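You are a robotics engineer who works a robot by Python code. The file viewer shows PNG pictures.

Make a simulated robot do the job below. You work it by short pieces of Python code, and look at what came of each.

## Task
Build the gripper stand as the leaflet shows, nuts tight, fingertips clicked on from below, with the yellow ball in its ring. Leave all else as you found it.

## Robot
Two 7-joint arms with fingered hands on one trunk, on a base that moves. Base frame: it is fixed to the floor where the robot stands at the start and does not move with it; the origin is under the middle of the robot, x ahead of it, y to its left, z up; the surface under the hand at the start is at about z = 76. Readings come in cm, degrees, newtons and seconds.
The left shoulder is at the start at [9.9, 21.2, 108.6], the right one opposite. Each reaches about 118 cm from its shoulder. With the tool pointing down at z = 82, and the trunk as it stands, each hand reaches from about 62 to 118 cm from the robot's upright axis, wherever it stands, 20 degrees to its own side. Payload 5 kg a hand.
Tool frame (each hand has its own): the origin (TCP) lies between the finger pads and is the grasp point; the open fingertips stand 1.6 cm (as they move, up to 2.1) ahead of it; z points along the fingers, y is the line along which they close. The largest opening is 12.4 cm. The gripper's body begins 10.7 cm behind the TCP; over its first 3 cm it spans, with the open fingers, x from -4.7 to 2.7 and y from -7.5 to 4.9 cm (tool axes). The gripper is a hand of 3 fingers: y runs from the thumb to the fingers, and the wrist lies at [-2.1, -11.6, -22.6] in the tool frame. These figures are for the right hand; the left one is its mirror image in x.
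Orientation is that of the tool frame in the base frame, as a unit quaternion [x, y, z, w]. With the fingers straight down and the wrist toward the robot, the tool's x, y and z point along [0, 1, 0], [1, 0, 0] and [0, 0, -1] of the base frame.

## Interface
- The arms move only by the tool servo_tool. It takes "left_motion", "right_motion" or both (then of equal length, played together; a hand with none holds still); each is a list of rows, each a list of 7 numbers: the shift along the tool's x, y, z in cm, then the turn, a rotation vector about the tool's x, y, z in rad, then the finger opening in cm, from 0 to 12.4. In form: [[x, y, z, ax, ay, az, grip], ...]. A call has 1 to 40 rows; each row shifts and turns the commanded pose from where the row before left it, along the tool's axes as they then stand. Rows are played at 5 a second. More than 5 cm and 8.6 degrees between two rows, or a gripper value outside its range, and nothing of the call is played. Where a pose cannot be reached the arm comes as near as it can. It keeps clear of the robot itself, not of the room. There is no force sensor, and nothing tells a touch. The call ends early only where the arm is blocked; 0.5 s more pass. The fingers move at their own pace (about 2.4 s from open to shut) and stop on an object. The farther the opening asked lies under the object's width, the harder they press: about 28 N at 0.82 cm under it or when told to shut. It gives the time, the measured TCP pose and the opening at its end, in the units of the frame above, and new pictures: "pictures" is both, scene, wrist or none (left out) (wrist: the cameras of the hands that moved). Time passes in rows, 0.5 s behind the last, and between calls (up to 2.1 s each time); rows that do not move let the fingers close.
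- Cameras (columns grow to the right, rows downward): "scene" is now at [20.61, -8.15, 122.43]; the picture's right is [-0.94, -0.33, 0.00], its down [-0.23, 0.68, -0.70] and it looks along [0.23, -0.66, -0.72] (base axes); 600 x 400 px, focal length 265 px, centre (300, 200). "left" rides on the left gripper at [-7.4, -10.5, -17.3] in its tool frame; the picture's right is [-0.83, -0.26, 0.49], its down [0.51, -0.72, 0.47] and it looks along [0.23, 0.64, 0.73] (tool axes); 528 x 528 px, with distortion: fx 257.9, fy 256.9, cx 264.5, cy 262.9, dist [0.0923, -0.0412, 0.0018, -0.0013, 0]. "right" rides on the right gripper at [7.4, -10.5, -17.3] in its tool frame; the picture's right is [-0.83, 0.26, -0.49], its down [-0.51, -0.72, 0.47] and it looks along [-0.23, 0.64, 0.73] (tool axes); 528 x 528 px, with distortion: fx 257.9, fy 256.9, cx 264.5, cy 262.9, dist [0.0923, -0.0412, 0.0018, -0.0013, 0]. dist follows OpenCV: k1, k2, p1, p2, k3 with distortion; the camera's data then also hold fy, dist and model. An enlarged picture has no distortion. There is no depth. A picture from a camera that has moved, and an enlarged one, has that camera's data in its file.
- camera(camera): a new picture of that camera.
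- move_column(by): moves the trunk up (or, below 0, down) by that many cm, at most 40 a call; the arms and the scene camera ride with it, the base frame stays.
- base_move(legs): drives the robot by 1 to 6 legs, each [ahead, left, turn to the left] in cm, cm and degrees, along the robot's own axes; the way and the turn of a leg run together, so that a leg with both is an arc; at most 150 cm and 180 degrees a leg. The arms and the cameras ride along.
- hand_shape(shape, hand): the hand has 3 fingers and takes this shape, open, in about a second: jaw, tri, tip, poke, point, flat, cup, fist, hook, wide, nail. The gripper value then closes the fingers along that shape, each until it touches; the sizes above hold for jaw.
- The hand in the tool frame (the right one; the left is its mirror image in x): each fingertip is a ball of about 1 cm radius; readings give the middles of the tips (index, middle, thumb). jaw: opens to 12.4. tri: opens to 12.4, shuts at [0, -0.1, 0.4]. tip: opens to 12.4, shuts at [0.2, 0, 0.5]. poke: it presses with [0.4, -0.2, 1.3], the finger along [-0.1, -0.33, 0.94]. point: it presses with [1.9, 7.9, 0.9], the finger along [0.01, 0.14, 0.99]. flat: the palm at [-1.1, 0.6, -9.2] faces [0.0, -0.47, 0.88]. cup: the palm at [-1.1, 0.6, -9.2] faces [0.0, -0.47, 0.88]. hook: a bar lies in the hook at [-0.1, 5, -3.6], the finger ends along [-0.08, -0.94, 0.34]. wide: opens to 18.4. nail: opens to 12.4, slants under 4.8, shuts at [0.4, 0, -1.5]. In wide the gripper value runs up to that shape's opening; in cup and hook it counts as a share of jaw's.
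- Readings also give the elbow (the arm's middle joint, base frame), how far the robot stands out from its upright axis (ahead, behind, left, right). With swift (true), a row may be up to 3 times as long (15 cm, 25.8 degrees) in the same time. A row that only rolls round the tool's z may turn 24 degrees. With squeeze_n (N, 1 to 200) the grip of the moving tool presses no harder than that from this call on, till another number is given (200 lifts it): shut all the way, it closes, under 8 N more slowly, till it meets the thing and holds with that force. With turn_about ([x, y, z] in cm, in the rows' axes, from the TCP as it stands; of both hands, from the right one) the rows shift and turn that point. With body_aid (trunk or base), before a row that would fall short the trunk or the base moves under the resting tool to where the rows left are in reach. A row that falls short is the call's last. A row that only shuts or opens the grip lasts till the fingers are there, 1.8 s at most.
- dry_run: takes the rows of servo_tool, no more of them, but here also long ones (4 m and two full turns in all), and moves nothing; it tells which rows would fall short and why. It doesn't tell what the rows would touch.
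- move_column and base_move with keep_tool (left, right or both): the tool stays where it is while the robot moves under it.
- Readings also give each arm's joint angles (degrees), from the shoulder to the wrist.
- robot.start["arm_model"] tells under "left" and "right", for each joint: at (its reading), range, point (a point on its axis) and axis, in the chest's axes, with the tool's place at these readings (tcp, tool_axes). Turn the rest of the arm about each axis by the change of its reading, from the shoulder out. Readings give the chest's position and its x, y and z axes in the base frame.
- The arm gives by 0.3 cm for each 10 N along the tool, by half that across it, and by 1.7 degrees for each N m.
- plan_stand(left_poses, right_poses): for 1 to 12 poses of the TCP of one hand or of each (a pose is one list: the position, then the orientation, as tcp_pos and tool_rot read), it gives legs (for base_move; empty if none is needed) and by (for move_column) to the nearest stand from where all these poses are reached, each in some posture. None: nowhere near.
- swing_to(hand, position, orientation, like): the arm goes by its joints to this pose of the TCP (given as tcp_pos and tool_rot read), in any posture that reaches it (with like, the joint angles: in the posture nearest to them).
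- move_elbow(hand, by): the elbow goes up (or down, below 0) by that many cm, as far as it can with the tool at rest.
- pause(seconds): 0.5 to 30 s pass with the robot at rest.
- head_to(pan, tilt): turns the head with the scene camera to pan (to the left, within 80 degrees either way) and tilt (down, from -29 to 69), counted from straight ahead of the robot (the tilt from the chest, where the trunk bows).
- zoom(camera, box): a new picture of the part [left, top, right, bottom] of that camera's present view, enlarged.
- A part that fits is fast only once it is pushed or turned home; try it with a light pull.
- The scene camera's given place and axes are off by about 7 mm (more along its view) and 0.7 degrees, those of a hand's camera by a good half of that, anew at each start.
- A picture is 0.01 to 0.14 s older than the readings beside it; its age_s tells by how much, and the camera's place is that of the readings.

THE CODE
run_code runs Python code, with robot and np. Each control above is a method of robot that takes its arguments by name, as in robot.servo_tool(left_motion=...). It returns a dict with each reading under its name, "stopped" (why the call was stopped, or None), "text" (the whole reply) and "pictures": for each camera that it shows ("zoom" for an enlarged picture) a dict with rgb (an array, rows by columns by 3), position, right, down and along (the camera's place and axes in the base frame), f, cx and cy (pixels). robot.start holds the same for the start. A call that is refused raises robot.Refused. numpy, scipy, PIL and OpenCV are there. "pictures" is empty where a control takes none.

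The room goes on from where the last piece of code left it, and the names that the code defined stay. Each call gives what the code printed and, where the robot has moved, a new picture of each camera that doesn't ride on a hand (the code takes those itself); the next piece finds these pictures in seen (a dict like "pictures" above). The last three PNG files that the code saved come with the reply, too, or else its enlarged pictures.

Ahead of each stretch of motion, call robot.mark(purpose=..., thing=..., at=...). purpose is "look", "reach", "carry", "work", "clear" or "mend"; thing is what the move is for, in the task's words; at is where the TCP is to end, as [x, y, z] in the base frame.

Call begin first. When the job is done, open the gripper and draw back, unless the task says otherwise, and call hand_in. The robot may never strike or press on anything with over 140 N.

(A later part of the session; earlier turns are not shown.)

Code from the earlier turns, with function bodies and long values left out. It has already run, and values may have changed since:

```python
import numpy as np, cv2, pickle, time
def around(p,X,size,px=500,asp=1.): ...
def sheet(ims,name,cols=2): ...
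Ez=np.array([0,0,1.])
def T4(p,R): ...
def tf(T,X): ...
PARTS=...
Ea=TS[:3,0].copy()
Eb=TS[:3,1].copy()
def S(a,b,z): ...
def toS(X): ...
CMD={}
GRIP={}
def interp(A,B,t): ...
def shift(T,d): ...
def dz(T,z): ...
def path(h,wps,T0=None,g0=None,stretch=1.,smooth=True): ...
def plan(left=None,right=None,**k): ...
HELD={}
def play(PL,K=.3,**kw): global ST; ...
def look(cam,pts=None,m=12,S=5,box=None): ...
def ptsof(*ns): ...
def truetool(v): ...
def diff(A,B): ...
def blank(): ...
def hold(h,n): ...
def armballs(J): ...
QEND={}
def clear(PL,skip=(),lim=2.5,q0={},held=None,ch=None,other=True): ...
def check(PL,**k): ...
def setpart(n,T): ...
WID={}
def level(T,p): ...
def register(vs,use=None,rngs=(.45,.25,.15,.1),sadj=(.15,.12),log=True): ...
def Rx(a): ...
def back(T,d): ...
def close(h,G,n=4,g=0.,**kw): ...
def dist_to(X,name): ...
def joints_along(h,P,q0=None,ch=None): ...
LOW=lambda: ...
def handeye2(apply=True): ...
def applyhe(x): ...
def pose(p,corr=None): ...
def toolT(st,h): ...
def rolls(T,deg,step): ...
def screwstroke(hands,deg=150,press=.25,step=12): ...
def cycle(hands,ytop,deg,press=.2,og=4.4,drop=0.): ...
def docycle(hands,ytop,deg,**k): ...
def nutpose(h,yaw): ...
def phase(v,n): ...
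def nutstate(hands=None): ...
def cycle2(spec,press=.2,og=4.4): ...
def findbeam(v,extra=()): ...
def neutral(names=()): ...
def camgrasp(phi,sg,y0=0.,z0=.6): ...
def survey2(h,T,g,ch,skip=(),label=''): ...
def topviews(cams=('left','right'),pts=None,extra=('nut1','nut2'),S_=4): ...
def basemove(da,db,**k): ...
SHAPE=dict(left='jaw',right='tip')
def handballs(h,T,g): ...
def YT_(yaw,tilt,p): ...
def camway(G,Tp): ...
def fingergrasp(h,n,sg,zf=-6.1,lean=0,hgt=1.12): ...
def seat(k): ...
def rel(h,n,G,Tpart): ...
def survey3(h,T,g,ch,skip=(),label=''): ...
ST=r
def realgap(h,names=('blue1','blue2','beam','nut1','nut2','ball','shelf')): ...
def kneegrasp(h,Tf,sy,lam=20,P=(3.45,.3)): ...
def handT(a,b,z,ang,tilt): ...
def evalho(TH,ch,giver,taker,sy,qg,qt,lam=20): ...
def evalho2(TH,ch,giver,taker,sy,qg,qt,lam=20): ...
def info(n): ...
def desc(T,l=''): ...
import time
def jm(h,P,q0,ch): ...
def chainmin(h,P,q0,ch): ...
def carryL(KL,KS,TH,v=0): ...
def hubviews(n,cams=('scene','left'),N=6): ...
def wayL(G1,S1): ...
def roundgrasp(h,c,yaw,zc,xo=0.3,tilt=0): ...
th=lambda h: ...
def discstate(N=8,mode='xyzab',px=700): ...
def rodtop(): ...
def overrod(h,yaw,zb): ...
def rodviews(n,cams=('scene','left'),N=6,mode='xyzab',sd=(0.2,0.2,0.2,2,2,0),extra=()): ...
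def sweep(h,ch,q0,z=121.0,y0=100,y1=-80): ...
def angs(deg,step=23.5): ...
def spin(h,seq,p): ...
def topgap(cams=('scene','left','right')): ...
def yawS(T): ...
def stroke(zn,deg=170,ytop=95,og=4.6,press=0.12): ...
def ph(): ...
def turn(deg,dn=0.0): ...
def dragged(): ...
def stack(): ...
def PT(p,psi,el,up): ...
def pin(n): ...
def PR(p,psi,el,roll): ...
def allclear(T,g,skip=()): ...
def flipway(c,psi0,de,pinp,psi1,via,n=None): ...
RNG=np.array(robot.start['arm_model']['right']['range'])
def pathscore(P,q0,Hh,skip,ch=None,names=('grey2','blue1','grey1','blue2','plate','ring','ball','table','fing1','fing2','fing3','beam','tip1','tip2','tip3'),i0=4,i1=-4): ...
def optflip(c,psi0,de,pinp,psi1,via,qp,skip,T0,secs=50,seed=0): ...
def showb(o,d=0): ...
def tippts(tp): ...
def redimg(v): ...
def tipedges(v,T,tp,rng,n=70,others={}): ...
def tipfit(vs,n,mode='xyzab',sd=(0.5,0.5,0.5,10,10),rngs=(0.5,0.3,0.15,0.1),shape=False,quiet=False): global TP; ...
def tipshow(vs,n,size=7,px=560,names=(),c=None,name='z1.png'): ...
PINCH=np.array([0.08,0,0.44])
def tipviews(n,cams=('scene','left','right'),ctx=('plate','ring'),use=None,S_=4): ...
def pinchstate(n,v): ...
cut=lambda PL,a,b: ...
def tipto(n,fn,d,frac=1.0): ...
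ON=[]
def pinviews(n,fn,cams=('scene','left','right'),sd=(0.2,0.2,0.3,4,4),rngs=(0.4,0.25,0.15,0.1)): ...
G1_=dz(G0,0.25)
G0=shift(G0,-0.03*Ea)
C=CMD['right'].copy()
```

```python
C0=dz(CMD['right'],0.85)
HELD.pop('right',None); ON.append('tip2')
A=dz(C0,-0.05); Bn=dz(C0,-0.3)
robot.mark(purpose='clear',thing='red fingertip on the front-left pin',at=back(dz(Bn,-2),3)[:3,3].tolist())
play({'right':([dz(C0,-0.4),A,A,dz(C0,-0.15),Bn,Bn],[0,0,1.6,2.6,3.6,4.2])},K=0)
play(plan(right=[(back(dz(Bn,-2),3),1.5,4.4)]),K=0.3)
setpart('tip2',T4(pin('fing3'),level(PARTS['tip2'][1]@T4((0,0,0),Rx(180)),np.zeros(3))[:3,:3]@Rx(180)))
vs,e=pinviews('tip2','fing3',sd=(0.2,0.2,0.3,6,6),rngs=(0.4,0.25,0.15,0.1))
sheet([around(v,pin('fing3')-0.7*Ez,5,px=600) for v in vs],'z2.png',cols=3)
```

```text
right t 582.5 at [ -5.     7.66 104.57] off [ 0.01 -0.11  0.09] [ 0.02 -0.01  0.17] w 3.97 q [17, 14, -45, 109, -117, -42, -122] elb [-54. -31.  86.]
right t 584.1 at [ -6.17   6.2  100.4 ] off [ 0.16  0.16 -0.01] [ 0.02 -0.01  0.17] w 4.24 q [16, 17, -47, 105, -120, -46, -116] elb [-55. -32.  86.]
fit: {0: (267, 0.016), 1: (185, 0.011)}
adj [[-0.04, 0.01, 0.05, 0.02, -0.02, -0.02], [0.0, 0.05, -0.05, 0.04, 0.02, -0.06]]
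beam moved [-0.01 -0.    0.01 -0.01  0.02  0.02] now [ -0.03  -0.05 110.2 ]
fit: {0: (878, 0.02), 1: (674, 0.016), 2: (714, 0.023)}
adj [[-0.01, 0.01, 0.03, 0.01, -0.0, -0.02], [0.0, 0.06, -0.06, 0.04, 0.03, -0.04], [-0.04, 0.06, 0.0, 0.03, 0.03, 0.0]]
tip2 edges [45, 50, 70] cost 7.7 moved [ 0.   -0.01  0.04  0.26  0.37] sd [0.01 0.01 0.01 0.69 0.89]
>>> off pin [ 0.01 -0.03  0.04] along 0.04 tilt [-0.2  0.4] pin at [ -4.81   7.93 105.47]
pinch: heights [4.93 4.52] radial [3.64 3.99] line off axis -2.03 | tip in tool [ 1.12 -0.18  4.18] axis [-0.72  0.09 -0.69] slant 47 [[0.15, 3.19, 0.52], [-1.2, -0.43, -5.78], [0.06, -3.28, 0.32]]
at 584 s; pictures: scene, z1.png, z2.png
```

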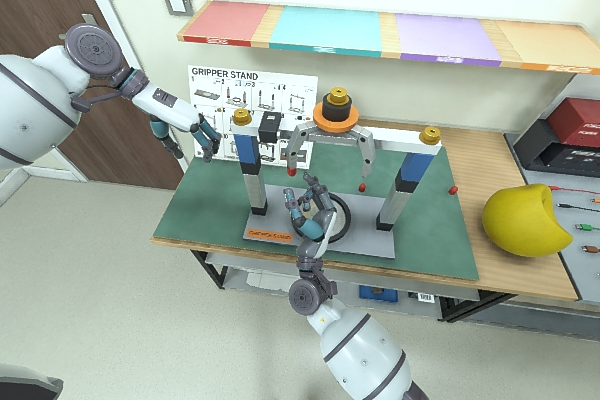

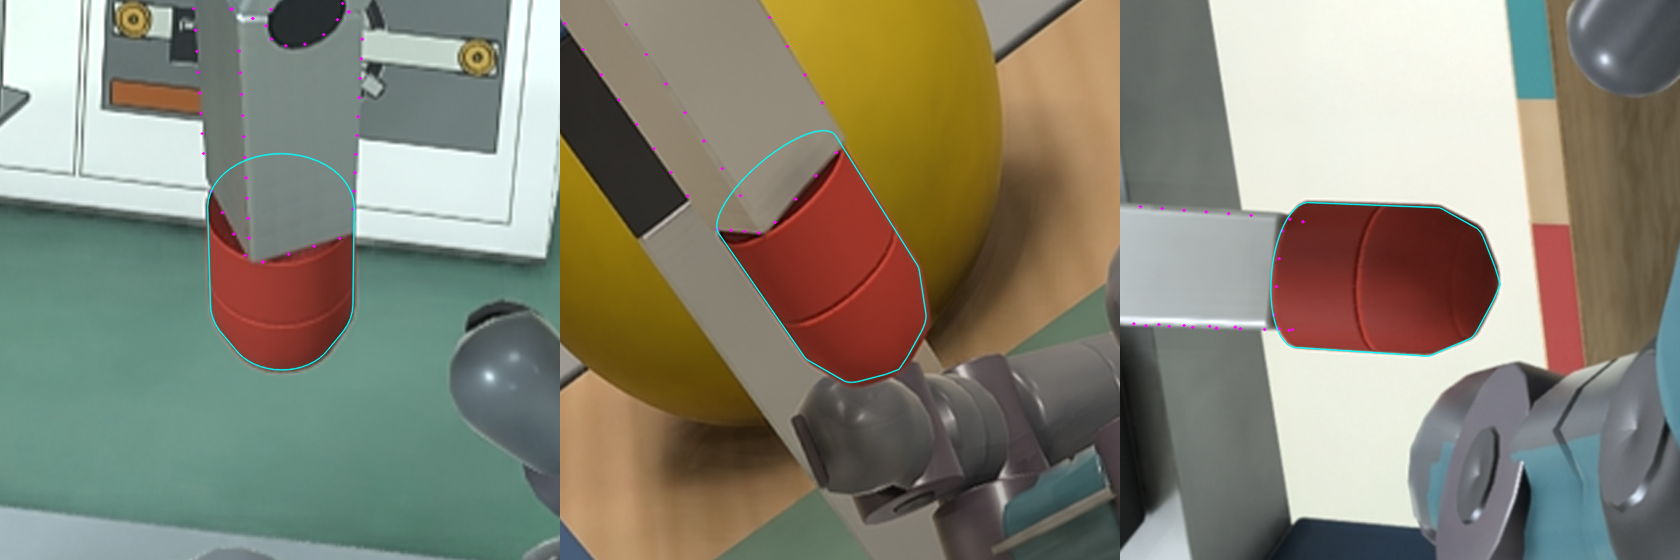

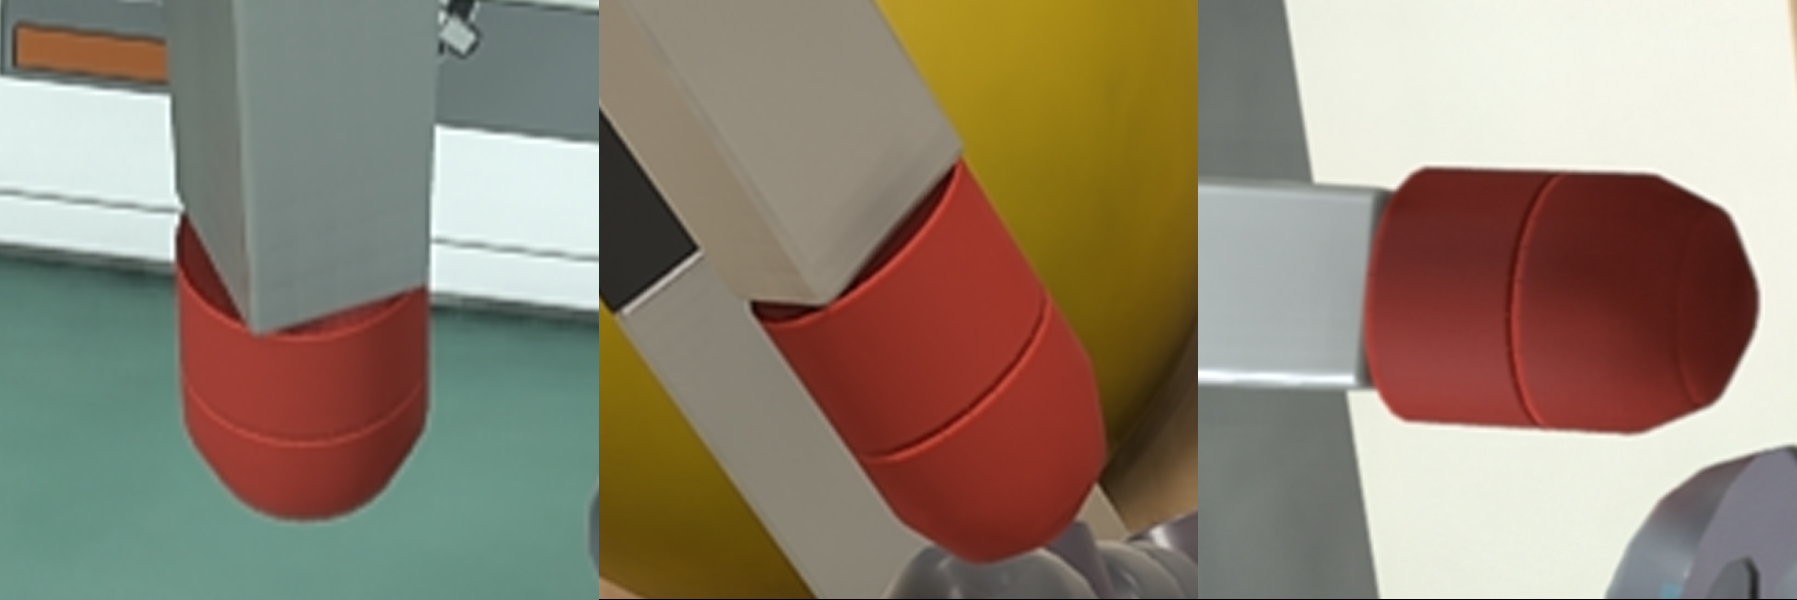

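```python
print(ST['clock'],ST['right_joint angles'],SHAPE,HELD,GRIP,ON); desc(CMD['right'],'R'); desc(CMD['left'],'L')
v=look('scene',np.vstack([ptsof('tip1','tip3'),ptsof('plate','ring')]),m=15,S=5); register([v],use=LOW(),log=False)
for n in ('tip1','tip3'):
    tipfit([v],n,mode='xy'); print(n,toS(PARTS[n][1][:3,3]).round(2))
def pathscore(P,Gs,q0,skip,ch=None,names=('grey2','blue1','grey1','blue2','plate','ring','ball','table','fing1','fing2','fing3','beam','tip1','tip2','tip3'),i0=3,i1=-3,held=True):
    o=joints_along('right',P,q0=q0,ch=ch); Q=np.array([x[0] for x in o])
    if max(x[1] for x in o)>0.3: return -9,Q,0,0
    M=np.minimum(Q-RNG[:,0],RNG[:,1]-Q); M[:,3]*=2
    j=min(M.min(),np.abs(Q[:,5]).min()*0.7)
    Xs=[];Rs=[]
    for T,g,x in list(zip(P,Gs,o))[i0:i1:2]:
        X,rb,tg=handballs('right',T,max(g,1.6)); a=armballs(x[3])
        Xs+=[X,a[0]]; Rs+=[rb,a[1]]
        if held: Xs+=[tf(T,PINCH)[None]]; Rs+=[[1.9]]
    X=np.vstack(Xs); rb=np.concatenate(Rs)
    cl=min((dist_to(X,n)-rb).min() for n in names if n not in skip)
    return min(j,cl*9)-0.12*len(P),Q,j,cl
def mkway(pre,via,post,g): return list(pre)+[(PR(S(*v_[:3]),*v_[3:]),3.0,g) for v_ in via]+list(post)
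def optway(T0,g0,q0,pre,via,post,skip,secs=40,seed=0,held=True,**k):
    rs=np.random.RandomState(seed); via=np.array(via,float); t0=time.time()
    def ev(v_):
        P,Gs=path('right',mkway(pre,v_,post,None),T0=T0,g0=g0); return pathscore(P,Gs,q0,skip,held=held,**k)+(len(P),)
    best=ev(via); n_=0; print('start %.1f joints %.0f clear %.1f'%(best[0],best[2],best[3]))
    while time.time()-t0<secs:
        v_=via+rs.randn(*via.shape)*[1.2,1.5,1.2,6,5,10]*(rs.rand(*via.shape)<0.4); e=ev(v_); n_+=1
        if e[0]>best[0]: best=e; via=v_
    print(n_,'score %.1f joints %.0f clear %.1f rows %d'%(best[0],best[2],best[3],best[4]),best[1][-1].round()); print(via.round(0).tolist())
    return via,best[1][-1]
c1=PARTS['tip1'][1][:3,3]+1.35*Ez
for psi in (-44,-40,-36,-32): print(psi,allclear(PR(c1,psi,-37,0),3.4,('tip1',)))
blank()
```

```text
584.1 [16.0, 16.8, -46.8, 105.4, -119.8, -46.1, -116.5] {'left': 'jaw', 'right': 'tip'} {} {'left': 5.0, 'right': 4.4} ['tip2']
R p [ -6.3   6.1 100.4] x [-0.31 -0.63  0.72] y [ 0.84 -0.53 -0.1 ] z [0.44 0.58 0.69]
L p [ -1.  33. 101.] x [1.   0.09 0.  ] y [ 0.09 -1.   -0.  ] z [ 0.  0. -1.]
fit: {0: (261, 0.016)}
adj [[-0.05, 0.01, 0.06, 0.02, -0.02, -0.02]]
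tip1 edges [70] cost 3.0 moved [ 0.08 -0.  ] sd [0.02 0.01]
tip1 [ 13.79 -12.77  77.2 ]
tip3 edges [70] cost 1.9 moved [0.03 0.01] sd [0.01 0.01]
tip3 [ 17.15 -43.17  77.2 ]
-44 [(0.1, 'plate', 0), (0.2, 'table', 0), (2.1, 'ring', 4), (3.9, 'grey2', 3)]
-40 [(0.2, 'plate', 0), (0.2, 'table', 0), (2.7, 'ring', 1), (2.8, 'grey2', 3)]
-36 [(0.2, 'plate', 0), (0.2, 'table', 0), (1.6, 'grey2', 3), (2.5, 'ring', 1)]
-32 [(0.2, 'table', 0), (0.3, 'plate', 0), (0.5, 'grey2', 3), (2.3, 'ring', 1)]
at 584 s; pictures: none, as the robot has not moved
```

```python
GP1=PR(c1,-38,-37,0)
C=CMD['right'].copy()
post=[(dz(GP1,3.5),2.0,4.0)]
viaA,qA=optway(C,4.4,None,[],[(-3,1,95,40,24,-130),(3,-3,89,5,-5,-65),(11,-10,85,-30,-30,-12)],post,('tip1',),secs=40,held=False,i1=None)
PB=pin('fing1')
pre=[(dz(GP1,3.5),1.6,None)]; postB=[(PR(PB-5.5*Ez,50,37,-180),2.0,None),(PR(PB-3.2*Ez,50,37,-180),1.2,None)]
qG=joints_along('right',[GP1]*2,q0=qA)[-1][0]
viaB,qB=optway(GP1,0,qG,pre,[(12,-8,86,-28,-25,-20),(10,-3,90,-2,-2,-75),(9,0,96,30,24,-140)],postB,('tip1',),secs=40)
blank()
```

```text
start -5.6 joints 14 clear -0.2
155 score 9.8 joints 17 clear 1.5 rows 33 [ 28.  15. -26. 105.  -9. -52. -35.]
[[-5.0, -7.0, 94.0, 43.0, 35.0, -136.0], [6.0, -2.0, 91.0, 21.0, -3.0, -79.0], [11.0, -6.0, 83.0, -35.0, -16.0, -1.0]]
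start -17.0 joints 33 clear -1.4
145 score 13.7 joints 23 clear 2.0 rows 38 [  76.   30. -110.   96.  -67.  -91. -123.]
[[7.0, -11.0, 83.0, -18.0, -19.0, -1.0], [3.0, -3.0, 90.0, 18.0, -7.0, -83.0], [3.0, 5.0, 95.0, 31.0, -8.0, -130.0]]
at 584 s; pictures: none, as the robot has not moved
```

```python
viaA,qA=optway(C,4.4,None,[],[(-4,-1,95,43,30,-136),(5,-2,90,18,-3,-79),(11,-8,84,-28,-22,-12)],post,('tip1',),secs=35,held=False,i1=None,seed=3)
PLA=plan(right=mkway([],viaA,post,None))
check(PLA,lim=3)
print([toS(T[:3,3]).round(0).tolist() for T in PLA['right'][0]][::3])
qG=joints_along('right',[GP1]*2,q0=QEND['right'])[-1][0]
viaB,qB=optway(GP1,0,qG,pre,[(8,-9,84,-20,-20,-10),(4,-3,90,12,-6,-80),(5,1,95,31,12,-135)],postB,('tip1',),secs=35,seed=4)
P,Gs=path('right',mkway(pre,viaB,postB,None),T0=GP1,g0=0)
clear({'right':(P,Gs)},q0={'right':qG},held={'right':('tip1',np.linalg.inv(GP1)@PARTS['tip1'][1])},skip=('tip1',),lim=3)
print([toS(T[:3,3]).round(0).tolist() for T in P][::3])
blank()
```

```text
start 7.5 joints 16 clear 1.2
116 score 10.8 joints 17 clear 1.6 rows 31 [ 28.  15. -26. 105.  -9. -52. -35.]
[[-7.0, -6.0, 95.0, 50.0, 37.0, -137.0], [3.0, -0.0, 94.0, -2.0, -8.0, -49.0], [13.0, -9.0, 83.0, -41.0, -14.0, -5.0]]
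31 rows; every row is in reach
right 31 rows; q [28, 15, -26, 105, -9, -52, -35] elb [-45. -32.  88.] min margin 17@15 err 0.0 
    near: {'fing3': (2.6, 0, 0), 'tip2': (2.9, 0, 0), 'fing2/arm': (1.2, 30, 5), 'ring': (1.2, 26, 4), 'plate': (1.6, 26, 4), 'table': (2.7, 26, 4), 'tip1': (2.1, 28, 0), 'grey2/arm': (1.0, 30, 5), 'blue1/arm': (1.8, 30, 5), 'fing2': (2.5, 30, 3), 'grey2': (2.2, 30, 3), 'blue1': (2.5, 30, 3)}
[[-6.0, 5.0, 100.0], [-7.0, -2.0, 97.0], [-6.0, -5.0, 95.0], [-4.0, -4.0, 95.0], [-1.0, -3.0, 94.0], [1.0, -1.0, 94.0], [4.0, -1.0, 93.0], [7.0, -4.0, 89.0], [10.0, -7.0, 85.0], [13.0, -10.0, 83.0], [14.0, -13.0, 82.0]]
start 8.4 joints 29 clear 1.4
124 score 14.6 joints 29 clear 2.1 rows 38 [  67.   32.  -97.   96.  -75.  -83. -126.]
[[9.0, -4.0, 84.0, -26.0, -19.0, -2.0], [4.0, 2.0, 92.0, -2.0, -9.0, -51.0], [4.0, -1.0, 96.0, 42.0, 2.0, -146.0]]
right 38 rows; q [67, 32, -97, 96, -75, -83, -126] elb [-24. -44. 105.] min margin 21@26 err 0.0 
    near: {'plate': (0.8, 0, 0), 'plate/held': (2.3, 0, 9), 'ring': (2.0, 35, 3), 'fing2/arm': (2.1, 2, 5), 'grey2': (2.2, 0, 3), 'grey2/arm': (1.0, 1, 5), 'blue1/arm': (2.1, 1, 5), 'table': (0.6, 0, 0), 'table/held': (0.6, 0, 9), 'ring/held': (2.6, 5, 9), 'plate/arm': (0.7, 34, 5), 'ring/arm': (0.6, 35, 5), 'table/arm': (2.4, 34, 5), 'fing1': (1.0, 37, 0), 'fing1/held': (1.1, 37, 9)}
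[[14.0, -13.0, 79.0], [12.0, -10.0, 83.0], [8.0, -4.0, 84.0], [7.0, -1.0, 87.0], [5.0, 1.0, 90.0], [4.0, 2.0, 92.0], [4.0, 1.0, 93.0], [4.0, 1.0, 94.0], [4.0, 0.0, 95.0], [3.0, -1.0, 96.0], [5.0, -1.0, 97.0], [8.0, -0.0, 99.0], [9.0, -0.0, 102.0]]
at 584 s; pictures: scene
```

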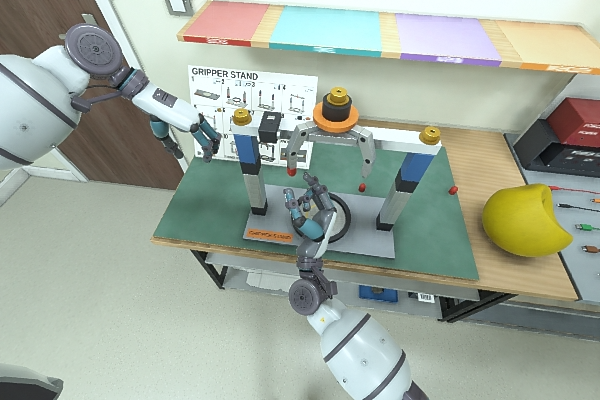

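```python
GP1=PR(c1,-40,-35,0)
post=[(back(dz(GP1,0.5),3.5),2.0,3.8)]
pre=[(dz(GP1,1.2),0.8,None),(back(dz(GP1,1.5),3),1.6,None)]
postB=[(PR(PB-4.3*Ez-2*Ea,48,33,-177),2.0,None),(PR(PB-3.1*Ez,50,35,-180),1.2,None)]
viaA,qA=optway(C,4.4,None,[],[(-5,-1,95,45,32,-137),(2,-1,92,5,-5,-65),(8,-5,85,-34,-24,-10)],post,('tip1',),secs=40,held=False,i1=None,seed=5)
qG=joints_along('right',[GP1]*2,q0=qA)[-1][0]
viaB,qB=optway(GP1,0,qG,pre,[(7,-4,85,-26,-20,-10),(4,0,91,0,-8,-60),(4,-1,96,35,8,-140)],postB,('tip1',),secs=40,seed=6,i1=None) if False else optway(GP1,0,qG,pre,[(7,-4,85,-26,-20,-10),(4,0,91,0,-8,-60),(4,-1,96,35,8,-140)],postB,('tip1',),secs=40,seed=6,i0=4,i1=-2)
PLA=plan(right=mkway([],viaA,post,None))
check(PLA,lim=3)
print([toS(T[:3,3]).round(0).tolist() for T in PLA['right'][0]][::3])
P,Gs=path('right',mkway(pre,viaB,postB,None),T0=GP1,g0=0)
clear({'right':(P,Gs)},q0={'right':qG},held={'right':('tip1',np.linalg.inv(GP1)@PARTS['tip1'][1])},skip=('tip1',),lim=3)
print([toS(T[:3,3]).round(0).tolist() for T in P][::3])
blank()
```

```text
start 11.4 joints 16 clear 1.7
129 score 15.4 joints 20 clear 2.1 rows 31 [ 24.  10. -25. 106. -17. -51. -35.]
[[-11.0, -1.0, 95.0, 21.0, 32.0, -145.0], [8.0, -9.0, 90.0, 16.0, 6.0, -77.0], [10.0, -8.0, 86.0, -32.0, -16.0, -9.0]]
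start 2.2 joints 33 clear 0.7
117 score 9.6 joints 29 clear 1.6 rows 40 [  65.   33.  -94.   98.  -75.  -80. -128.]
[[8.0, 1.0, 85.0, -26.0, -33.0, 9.0], [7.0, -1.0, 88.0, 6.0, 8.0, -62.0], [2.0, 0.0, 95.0, 30.0, 16.0, -152.0]]
31 rows; every row is in reach
right 31 rows; q [24, 10, -25, 106, -17, -51, -35] elb [-48. -28.  86.] min margin 20@10 err 0.0 
    near: {'fing3': (2.8, 0, 0), 'grey2': (2.8, 14, 2), 'ring': (2.9, 17, 1), 'fing2/arm': (2.4, 26, 5), 'grey2/arm': (3.9, 30, 5), 'plate': (1.7, 30, 0), 'tip1': (2.4, 30, 0), 'blue1/arm': (5.8, 30, 5), 'table': (2.7, 30, 0)}
[[-7.0, 6.0, 100.0], [-10.0, 1.0, 96.0], [-7.0, -2.0, 94.0], [-2.0, -5.0, 92.0], [4.0, -7.0, 91.0], [7.0, -9.0, 90.0], [8.0, -8.0, 89.0], [9.0, -8.0, 88.0], [9.0, -8.0, 87.0], [10.0, -9.0, 85.0], [11.0, -11.0, 81.0]]
right 40 rows; q [65, 33, -94, 98, -75, -80, -128] elb [-25. -44. 105.] min margin 28@24 err 0.0 
    near: {'plate': (0.5, 0, 0), 'plate/held': (1.9, 2, 9), 'ring': (1.9, 22, 2), 'fing2/arm': (1.7, 5, 5), 'grey2/arm': (2.0, 0, 5), 'blue1/arm': (3.6, 1, 5), 'table': (0.4, 0, 0), 'table/held': (0.4, 0, 9), 'ring/held': (2.5, 6, 9), 'plate/arm': (2.8, 38, 5), 'table/arm': (4.5, 38, 5), 'ring/arm': (2.5, 39, 5), 'fing1': (0.9, 39, 0), 'fing1/held': (1.0, 39, 9)}
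[[14.0, -13.0, 79.0], [12.0, -11.0, 82.0], [9.0, -4.0, 84.0], [8.0, 1.0, 85.0], [7.0, 0.0, 86.0], [7.0, -0.0, 87.0], [6.0, -1.0, 88.0], [6.0, -1.0, 89.0], [5.0, -1.0, 90.0], [4.0, -0.0, 92.0], [2.0, -0.0, 94.0], [3.0, 0.0, 96.0], [7.0, -0.0, 101.0], [9.0, -0.0, 102.0]]
at 584 s; pictures: scene
```

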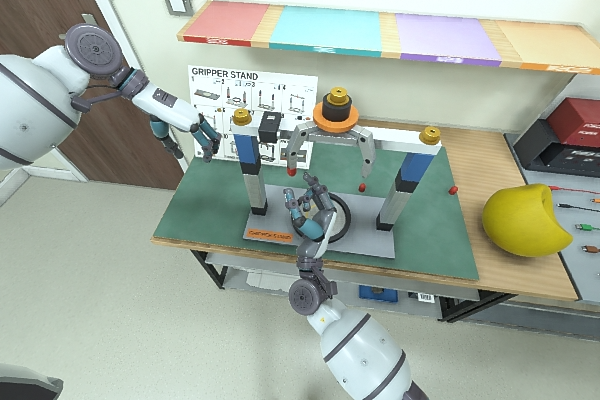

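```python
LV=YT_(-88,0,S(13,32,101))
PLA=plan(right=mkway([],viaA,post,None),left=[(LV,1.0,None)])
clear(PLA,lim=3)
robot.mark(purpose='reach',thing='second red fingertip',at=GP1[:3,3].tolist())
play(PLA,K=0.3)
vs=tipviews('tip1')
tipfit(vs,'tip1',mode='xy'); print(toS(PARTS['tip1'][1][:3,3]).round(2))
print(diff(CMD['right'],truetool(vs[2])),diff(CMD['right'],toolT(ST,'right')))
print(realgap('right',names=('grey2','blue1','fing2','ring','plate')))
tipshow(vs,'tip1',size=9)
```

```text
left 31 rows; q [70, 47, -40, 80, 96, -90, -65] elb [-27.  54. 114.] min margin 25@28 err 0.0 
    near: {}
right 31 rows; q [24, 10, -25, 106, -17, -51, -35] elb [-48. -28.  86.] min margin 20@10 err 0.0 
    near: {'fing3': (2.8, 0, 0), 'grey2': (2.8, 14, 2), 'ring': (2.9, 17, 1), 'fing2/arm': (2.4, 26, 5), 'grey2/arm': (3.9, 30, 5), 'plate': (1.7, 30, 0), 'tip1': (2.4, 30, 0), 'blue1/arm': (5.8, 30, 5), 'table': (2.7, 30, 0)}
left t 590.8 at [ 13.04  32.16 101.01] off [0.04 0.16 0.01] [ 0.13 -0.1  -0.08] w 4.99 q [70, 47, -40, 80, 96, -90, -65] elb [-27.  54. 114.]
right t 590.8 at [ 11.48 -10.67  81.34] off [ 0.13  0.05 -0.04] [ 0.13 -0.27 -0.11] w 3.65 q [21, 2, -17, 106, -16, -48, -47] elb [-50. -22.  85.]
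fit: {0: (304, 0.017), 1: (242, 0.012), 2: (174, 0.009)}
adj [[0.01, 0.01, 0.01, 0.02, 0.0, -0.03], [0.06, 0.07, 0.07, 0.01, 0.01, 0.02], [0.0, -0.01, -0.01, -0.02, 0.06, 0.03]]
tip1 edges [30, 2, 42] cost 3.4 moved [-0.04  0.03] sd [0.02 0.01]
[ 13.75 -12.75  77.2 ]
[ 0.15  0.07 -0.02  0.17 -0.26  0.08] [ 0.09  0.03 -0.03  0.09 -0.19 -0.08]
{'grey2': 3.6, 'blue1': 5.6, 'fing2': 3.0, 'ring': 10.6, 'plate': 9.0}
at 591 s; pictures: scene, z1.png
```

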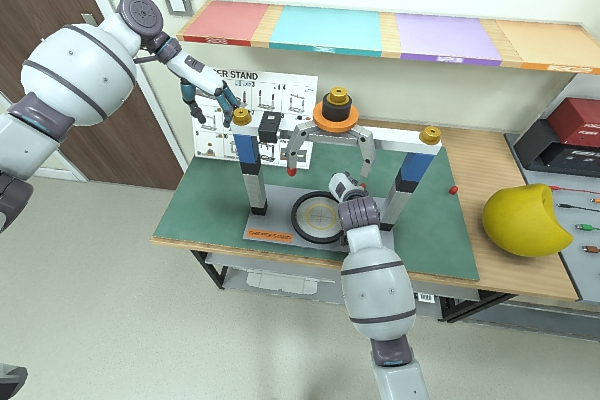

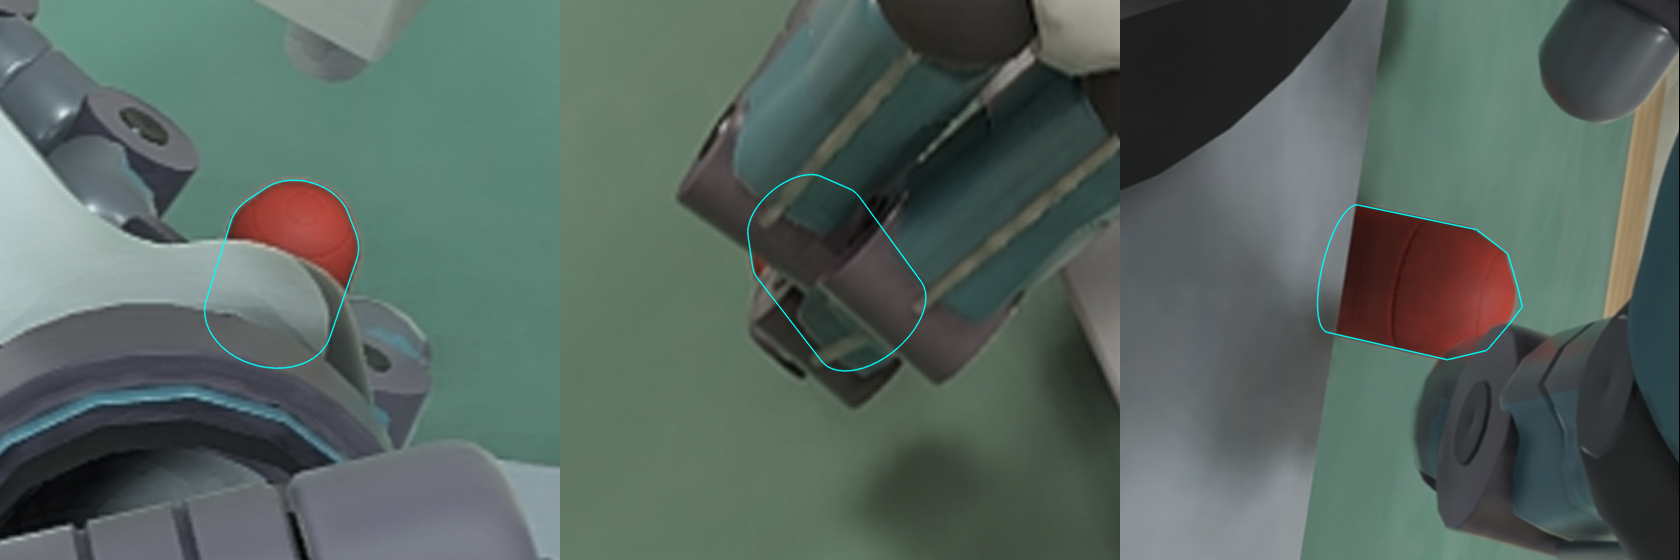

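```python
c1=PARTS['tip1'][1][:3,3]+1.33*Ez; GP1=shift(PR(c1,-40,-35,0),-0.07*Ea-0.03*Eb)
PL=plan(right=[(back(dz(GP1,0.3),1.2),1.2,3.5),(GP1,0.6,3.3)]); clear(PL,lim=2,skip=('tip1',))
play(PL,K=0,squeeze_n=12)
vs=tipviews('tip1',cams=('scene','right')); tipfit(vs,'tip1',mode='xy',sd=(0.1,0.1,0.1,1,1))
Tm,t=pinchstate('tip1',vs[1]); e=t.mean(0)-PARTS['tip1'][1][:3,3]; print(toS(t.mean(0))-toS(PARTS['tip1'][1][:3,3]))
tipshow(vs,'tip1',size=9)
```

```text
right 7 rows; q [25, 11, -24, 101, -16, -47, -35] elb [-47. -29.  86.] min margin 31@0 err 0.0 
    near: {'plate': (0.1, 6, 0), 'fing2/arm': (3.0, 0, 5), 'grey2/arm': (2.0, 6, 5), 'blue1/arm': (3.9, 6, 5), 'table': (0.2, 6, 0)}
right t 592.6 at [ 13.43 -12.82  78.79] off [-0.01 -0.24 -0.06] [-0.14 -0.31 -0.09] w 3.47 q [26, 13, -26, 101, -16, -47, -32] elb [-46. -30.  87.]
fit: {0: (320, 0.016), 1: (132, 0.011)}
adj [[0.02, -0.01, -0.01, 0.05, -0.01, -0.05], [0.0, 0.11, -0.08, 0.01, 0.04, 0.05]]
tip1 edges [15, 34] cost 2.5 moved [-0.02  0.01] sd [0.03 0.01]
pinch: heights [1.23 1.6 ] radial [2.56 2.75] line off axis 0.08 | tip in tool [0.05 0.13 0.33] axis [-0.82  0.   -0.57] slant 55 [[0.14, 2.69, 0.51], [-1.3, -0.4, -5.72], [-0.15, -2.62, 0.26]]
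[ 0.   -0.12  1.42]
at 593 s; pictures: scene, z1.png
```

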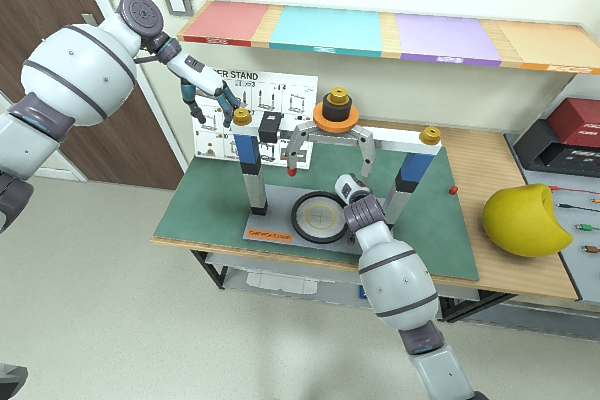

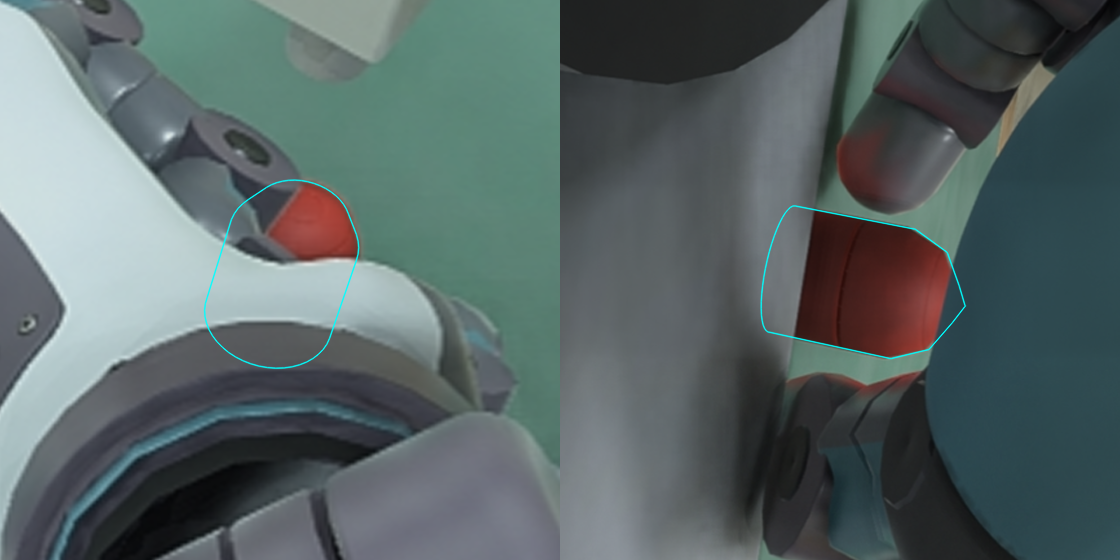

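```python
GP1=shift(CMD['right'],0.05*Eb)
play({'right':([GP1],[2.9])},K=0,squeeze_n=12) if False else None
close('right',GP1,n=5,squeeze_n=12)
hold('right','tip1'); WID['right']=1.5
robot.mark(purpose='carry',thing='second red fingertip, turned over to the back pin',at=postB[-1][0][:3,3].tolist())
play(plan(right=[(dz(GP1,1.3),0.7,None),(back(dz(GP1,1.5),2),1.3,None)]),K=0)
vr=tipviews('tip1',cams=('right','left'))
tipfit(vr[:1],'tip1',mode='xyzab',sd=(0.15,0.15,0.15,5,5))
Tm,t=pinchstate('tip1',vr[0])
hold('right','tip1')
PLB=plan(right=mkway([(back(dz(GP1,1.6),3.5),1.6,None)],viaB,postB,None))
check(PLB,lim=3,skip=('tip1',))
m_,Q=chainmin('right',PLB['right'][0],None,None); print(m_,np.abs(np.diff(Q,axis=0)).max(0).round(),Q[::3,5].round())
tipshow(vr,'tip1',size=9)
```

```text
right t 595.1 at [ 13.34 -12.5   78.72] off [-0.1   0.03 -0.13] [-0.12 -0.    0.04] w 1.89 q [26, 13, -26, 101, -16, -47, -32] elb [-46. -30.  87.]
[[0.22, 1.65, 0.53], [-1.34, -0.29, -6.91], [0.0, -1.99, 0.3]]
right t 596.8 at [ 12.27 -11.44  81.43] off [ 0.08  0.03 -0.07] [-0.12 -0.    0.04] w 1.91 q [25, 13, -26, 105, -16, -51, -33] elb [-47. -30.  87.]
fit: {0: (135, 0.008), 1: (241, 0.011)}
adj [[-0.01, 0.12, 0.02, 0.0, 0.03, 0.01], [0.06, 0.08, 0.08, 0.0, 0.01, 0.03]]
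tip1 edges [35] cost 1.1 moved [-0.03 -0.16  0.06  0.86 -0.47] sd [0.13 0.05 0.05 1.56 2.82]
pinch: heights [1.11 1.48] radial [1.8  1.84] line off axis -0.11 | tip in tool [-0.04 -0.15  0.45] axis [-0.82 -0.02 -0.57] slant 55 [[0.22, 1.65, 0.53], [-1.34, -0.29, -6.91], [0.0, -1.99, 0.3]]
37 rows; every row is in reach
right 37 rows; q [65, 33, -95, 97, -75, -80, -128] elb [-25. -44. 105.] min margin 28@21 err 0.0 
    near: {'plate': (2.1, 0, 0), 'plate/held': (2.2, 0, 9), 'fing2/arm': (1.5, 2, 5), 'grey2/arm': (3.3, 0, 5), 'blue1/arm': (5.0, 0, 5), 'fing2': (2.8, 2, 3), 'ring': (1.9, 20, 2), 'ring/held': (2.7, 3, 9), 'plate/arm': (2.8, 36, 5), 'table/arm': (4.5, 35, 5), 'ring/arm': (2.5, 36, 5), 'fing1': (0.9, 36, 0), 'fing1/held': (1.0, 36, 9)}
29.518563781236253 [2. 3. 3. 4. 6. 4. 5.] [-52. -50. -47. -48. -48. -49. -52. -64. -75. -82. -84. -80. -80.]
at 597 s; pictures: scene, z1.png
```

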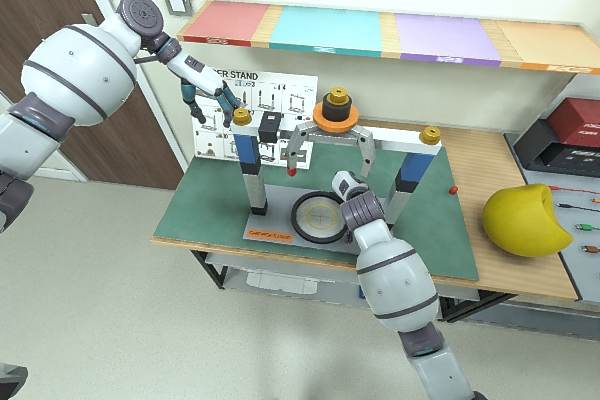

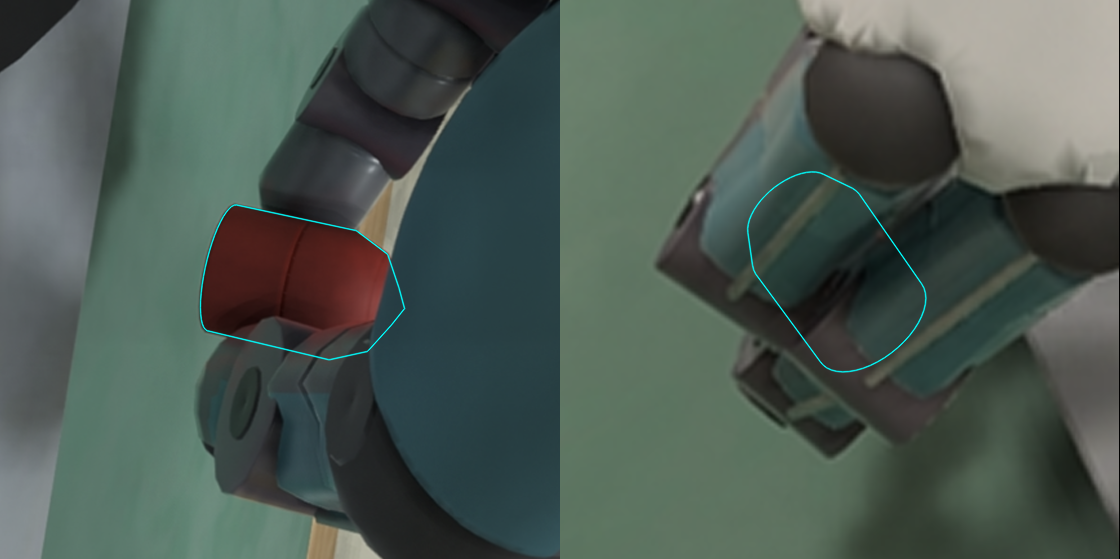

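```python
import inspect
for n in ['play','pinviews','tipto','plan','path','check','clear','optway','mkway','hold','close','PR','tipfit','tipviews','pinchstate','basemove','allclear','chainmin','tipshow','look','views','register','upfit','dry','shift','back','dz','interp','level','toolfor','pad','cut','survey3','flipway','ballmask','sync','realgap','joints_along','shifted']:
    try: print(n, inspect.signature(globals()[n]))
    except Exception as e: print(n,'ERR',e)
print(type(PLB), len(PLB))
try:
    print({k:(type(v),getattr(v,'shape',None) or (len(v) if hasattr(v,'__len__') else v)) for k,v in PLB.items()})
except Exception as e: print(e)
print(HELD.keys(), ON, SHAPE, GRIP, WID)
blank()
```

```text
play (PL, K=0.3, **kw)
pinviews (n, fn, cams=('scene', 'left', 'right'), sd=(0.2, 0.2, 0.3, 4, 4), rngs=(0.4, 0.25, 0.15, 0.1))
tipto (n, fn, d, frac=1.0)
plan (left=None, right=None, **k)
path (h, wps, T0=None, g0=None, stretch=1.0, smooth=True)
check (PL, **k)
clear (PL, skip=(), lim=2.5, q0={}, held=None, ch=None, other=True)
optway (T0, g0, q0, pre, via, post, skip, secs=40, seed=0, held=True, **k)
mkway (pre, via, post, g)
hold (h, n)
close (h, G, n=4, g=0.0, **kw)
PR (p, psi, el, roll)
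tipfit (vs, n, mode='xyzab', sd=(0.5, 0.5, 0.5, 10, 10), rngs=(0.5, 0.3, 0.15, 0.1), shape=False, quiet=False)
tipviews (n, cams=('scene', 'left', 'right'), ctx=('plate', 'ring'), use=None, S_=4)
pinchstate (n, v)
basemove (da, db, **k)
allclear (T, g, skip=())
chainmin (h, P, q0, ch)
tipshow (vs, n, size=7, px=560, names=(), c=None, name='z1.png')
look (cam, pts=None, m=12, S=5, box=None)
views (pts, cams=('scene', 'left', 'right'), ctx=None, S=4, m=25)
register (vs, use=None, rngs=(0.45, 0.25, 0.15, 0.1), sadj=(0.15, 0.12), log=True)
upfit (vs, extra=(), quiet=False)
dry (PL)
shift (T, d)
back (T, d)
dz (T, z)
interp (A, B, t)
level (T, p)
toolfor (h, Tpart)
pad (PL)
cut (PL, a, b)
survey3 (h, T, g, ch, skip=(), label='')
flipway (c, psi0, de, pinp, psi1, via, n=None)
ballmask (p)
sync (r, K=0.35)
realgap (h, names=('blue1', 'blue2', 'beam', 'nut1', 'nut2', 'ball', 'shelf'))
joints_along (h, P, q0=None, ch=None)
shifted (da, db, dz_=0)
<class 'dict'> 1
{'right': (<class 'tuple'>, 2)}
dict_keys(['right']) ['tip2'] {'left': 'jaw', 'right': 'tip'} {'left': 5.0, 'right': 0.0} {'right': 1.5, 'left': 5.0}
at 597 s; pictures: none, as the robot has not moved
```

```python
print(check(PLB))
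r=play(PLB,K=0.3)
print(r['stopped'], toS(np.array(r['right_tcp_pos'])) if 'right_tcp_pos' in r else list(r.keys()))
print(r['text'][:1500])
```

```text
37 rows; every row is in reach
right 37 rows; q [65, 33, -95, 97, -75, -80, -128] elb [-25. -44. 105.] min margin 28@21 err 0.0 
    near: {'plate': (2.1, 0, 0), 'plate/held': (2.2, 0, 9), 'fing2/arm': (1.5, 2, 5), 'grey2/arm': (3.3, 0, 5), 'blue1/arm': (5.0, 0, 5), 'ring': (1.9, 20, 2), 'plate/arm': (2.8, 36, 5), 'ring/arm': (2.5, 36, 5), 'fing1': (0.9, 36, 0), 'fing1/held': (1.0, 36, 9), 'table/arm': (4.5, 35, 5)}
None
right t 604.7 at [  8.82  -0.16 102.03] off [-0.09  0.13  0.05] [0.37 0.01 0.12] w 1.63 q [65, 33, -94, 98, -75, -79, -128] elb [-26. -44. 105.]
None [  8.84  -0.4  102.09]
clock: 604.7
left_tcp_pos: [64.59, 40.87, 101.15]
left_tool_rot: [0.994, -0.109, 0.001, -0.001]
left_width: 4.99
left_shape: jaw
left_fingertips: [[-0.73, 3.41, 0.44], [1.58, 3.51, 0.5], [0.04, -3.56, 0.29]]
left_joint angles: [70.4, 46.6, -40.5, 79.5, 95.8, -89.7, -65.4]
left_elbow: [31.49, 72.25, 114.49]
right_tcp_pos: [52.32, 10.46, 102.09]
right_tool_rot: [0.438, 0.139, 0.845, -0.273]
right_width: 1.63
right_shape: tip
right_fingertips: [[0.32, 1.65, 0.47], [-1.23, -0.4, -7.0], [0.0, -1.99, 0.3]]
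right_joint angles: [64.8, 33.3, -93.6, 97.7, -75.3, -79.1, -127.7]
right_elbow: [7.95, -23.53, 104.72]
right joints allow a turn about the tool's z of: [90.0, -100.0]
trunk travel left (down, up): [-51.4, 4.9]
robot x, y, heading: [-14.85, 28.25, -14.2]
stands out: [80.7, 26.0, 63.6, 52.4]
chest position: [-12.67, 27.49, 133.52]
chest axes: [[0.9254, -0.2369, -0.2958], [0.248, 0.9688, 0.0], [0.2865, -0.0734, 0.9553]]
head pan, tilt: [7.9, 54.1]
at 605 s; pictures: scene
```

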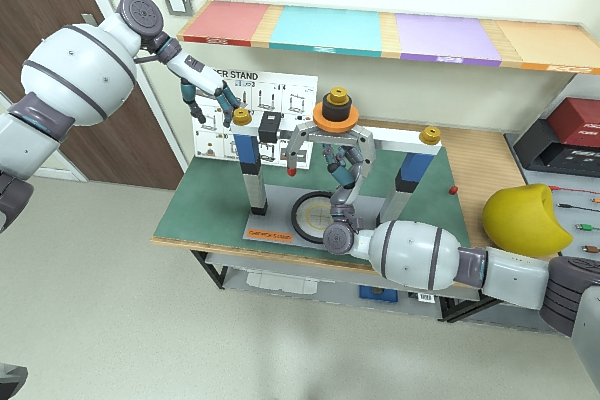

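```python
vs,e=pinviews('tip1','fing1',sd=(0.4,0.4,0.4,8,8),rngs=(0.6,0.4,0.25,0.15,0.1))
print(e)
```

```text
fit: {0: (253, 0.015), 1: (206, 0.011)}
adj [[-0.0, 0.02, -0.01, 0.01, -0.01, -0.01], [0.06, 0.07, 0.08, -0.01, 0.02, 0.03]]
beam moved [ 0.02  0.02  0.01  0.09 -0.32 -0.01] now [ -0.02  -0.03 110.2 ]
fit: {0: (859, 0.017), 1: (560, 0.016), 2: (316, 0.018)}
adj [[0.04, 0.02, 0.01, -0.0, 0.02, 0.0], [0.05, 0.05, 0.07, -0.01, -0.01, 0.01], [0.04, 0.06, -0.03, -0.1, 0.01, 0.16]]
tip1 edges [0, 48, 32] cost 3.6 moved [-0.05 -0.07  0.21 -0.23 -0.05] sd [0.01 0.02 0.01 1.08 0.9 ]
>>> off pin [-0.03  0.11 -1.66] along -1.66 tilt [-0.3  0.5] pin at [  9.12  -0.03 105.44]
pinch: heights [1.16 1.56] radial [1.72 1.93] line off axis -0.16 | tip in tool [ 0.04 -0.06  0.49] axis [-0.82 -0.01 -0.57] slant 55 [[0.32, 1.65, 0.47], [-1.23, -0.4, -7.0], [0.0, -1.99, 0.3]]
[-0.03  0.1  -1.66]
at 605 s; pictures: z1.png
```

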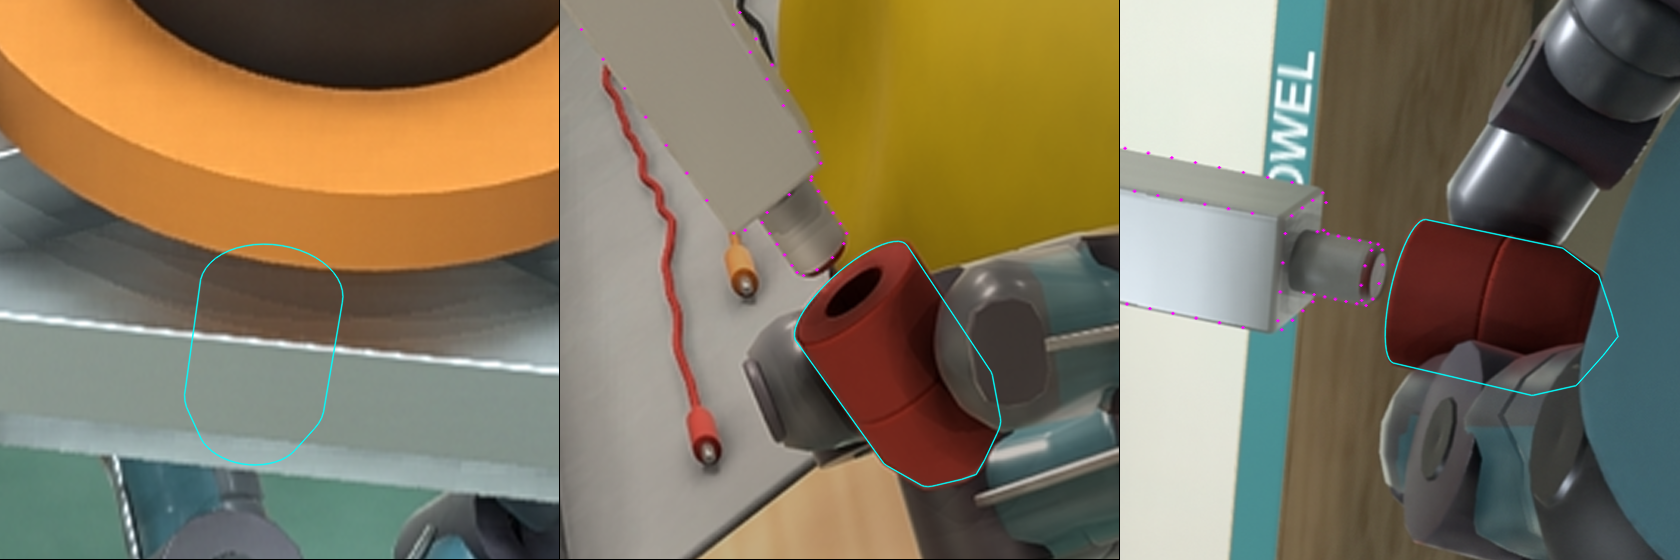

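```python
hold('right','tip1')
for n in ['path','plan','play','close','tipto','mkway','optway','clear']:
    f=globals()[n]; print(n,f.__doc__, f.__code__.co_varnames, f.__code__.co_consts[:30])
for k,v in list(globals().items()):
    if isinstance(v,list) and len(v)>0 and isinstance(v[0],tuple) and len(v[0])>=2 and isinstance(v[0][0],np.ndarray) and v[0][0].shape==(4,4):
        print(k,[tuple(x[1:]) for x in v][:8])
print(type(PLB['right'][0]),type(PLB['right'][1]))
blank()
```

```text
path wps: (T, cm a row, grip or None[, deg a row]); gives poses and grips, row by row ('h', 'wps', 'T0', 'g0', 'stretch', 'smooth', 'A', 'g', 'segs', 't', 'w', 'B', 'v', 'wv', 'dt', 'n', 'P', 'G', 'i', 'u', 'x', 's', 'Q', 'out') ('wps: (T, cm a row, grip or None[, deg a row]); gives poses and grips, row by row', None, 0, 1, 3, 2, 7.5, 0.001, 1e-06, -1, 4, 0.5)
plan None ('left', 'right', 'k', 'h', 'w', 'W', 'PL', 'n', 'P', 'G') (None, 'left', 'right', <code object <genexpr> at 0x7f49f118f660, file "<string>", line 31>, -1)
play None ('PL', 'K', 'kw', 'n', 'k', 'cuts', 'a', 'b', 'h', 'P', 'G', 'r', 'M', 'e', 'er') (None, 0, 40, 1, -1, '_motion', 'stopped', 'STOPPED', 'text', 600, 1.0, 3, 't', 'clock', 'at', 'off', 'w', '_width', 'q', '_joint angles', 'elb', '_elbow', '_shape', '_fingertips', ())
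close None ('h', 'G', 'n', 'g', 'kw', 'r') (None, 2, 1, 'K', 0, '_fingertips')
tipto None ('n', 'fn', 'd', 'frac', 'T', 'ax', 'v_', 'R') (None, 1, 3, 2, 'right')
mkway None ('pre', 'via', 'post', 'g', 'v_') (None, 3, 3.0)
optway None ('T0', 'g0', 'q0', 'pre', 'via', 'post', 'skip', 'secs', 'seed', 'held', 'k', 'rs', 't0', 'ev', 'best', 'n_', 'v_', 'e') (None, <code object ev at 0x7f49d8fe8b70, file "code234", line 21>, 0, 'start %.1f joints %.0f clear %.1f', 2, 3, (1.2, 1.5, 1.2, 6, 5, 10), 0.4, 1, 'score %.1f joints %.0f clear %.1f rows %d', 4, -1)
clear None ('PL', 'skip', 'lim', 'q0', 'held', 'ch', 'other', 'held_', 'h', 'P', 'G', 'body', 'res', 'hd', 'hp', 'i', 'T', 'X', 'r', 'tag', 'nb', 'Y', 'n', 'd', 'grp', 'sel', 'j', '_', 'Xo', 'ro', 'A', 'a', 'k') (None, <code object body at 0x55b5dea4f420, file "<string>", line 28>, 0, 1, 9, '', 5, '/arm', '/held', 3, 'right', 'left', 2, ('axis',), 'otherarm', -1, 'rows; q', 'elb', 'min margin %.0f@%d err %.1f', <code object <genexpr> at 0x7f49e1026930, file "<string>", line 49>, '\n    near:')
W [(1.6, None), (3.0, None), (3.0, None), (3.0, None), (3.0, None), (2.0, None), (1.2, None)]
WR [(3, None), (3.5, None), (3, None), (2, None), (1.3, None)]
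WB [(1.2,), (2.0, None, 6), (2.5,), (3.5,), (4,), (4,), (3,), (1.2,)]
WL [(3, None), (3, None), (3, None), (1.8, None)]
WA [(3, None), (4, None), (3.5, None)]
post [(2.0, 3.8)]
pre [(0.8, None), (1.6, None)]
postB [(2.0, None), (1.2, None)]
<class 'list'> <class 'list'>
at 605 s; pictures: none, as the robot has not moved
```

```python
Tg=tipto('tip1','fing1',0.0)
robot.mark(purpose='work',thing='click the second red fingertip onto the back pin from below',at=[round(float(x),1) for x in Tg[:3,3]])
PL=plan(right=[(tipto('tip1','fing1',-1.35),0.25,None),(tipto('tip1','fing1',-0.7),0.25,None)])
print(len(PL['right'][0]))
r=play(PL,K=0.3)
vs,e=pinviews('tip1','fing1')
```

```text
6
right t 606.3 at [  8.87  -0.37 102.93] off [-0.05  0.01 -0.03] [0.16 0.23 0.09] w 1.61 q [65, 34, -93, 99, -75, -78, -129] elb [-26. -45. 105.]
fit: {0: (259, 0.015), 1: (203, 0.01)}
adj [[-0.01, 0.01, -0.01, 0.02, -0.02, -0.01], [0.07, 0.08, 0.07, -0.01, 0.02, 0.03]]
beam moved [ 0.01 -0.    0.    0.02 -0.05  0.04] now [ -0.01  -0.04 110.2 ]
fit: {0: (865, 0.019), 1: (562, 0.015), 2: (308, 0.016)}
adj [[0.06, 0.02, 0.01, 0.0, 0.03, 0.0], [0.06, 0.07, 0.06, -0.01, -0.01, 0.01], [0.06, -0.01, -0.12, -0.1, 0.02, 0.13]]
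tip1 edges [0, 44, 31] cost 4.0 moved [ 0.08 -0.02 -0.17  0.2   1.29] sd [0.01 0.02 0.01 1.1  0.88]
>>> off pin [ 0.05  0.01 -0.9 ] along -0.90 tilt [1.2 0.1] pin at [  9.11  -0.03 105.46]
pinch: heights [1.12 1.59] radial [1.73 1.87] line off axis -0.15 | tip in tool [-0.04 -0.07  0.48] axis [-0.83  0.01 -0.56] slant 56 [[0.32, 1.65, 0.47], [-1.23, -0.4, -7.0], [-0.16, -1.94, 0.31]]
at 606 s; pictures: scene, z1.png
```

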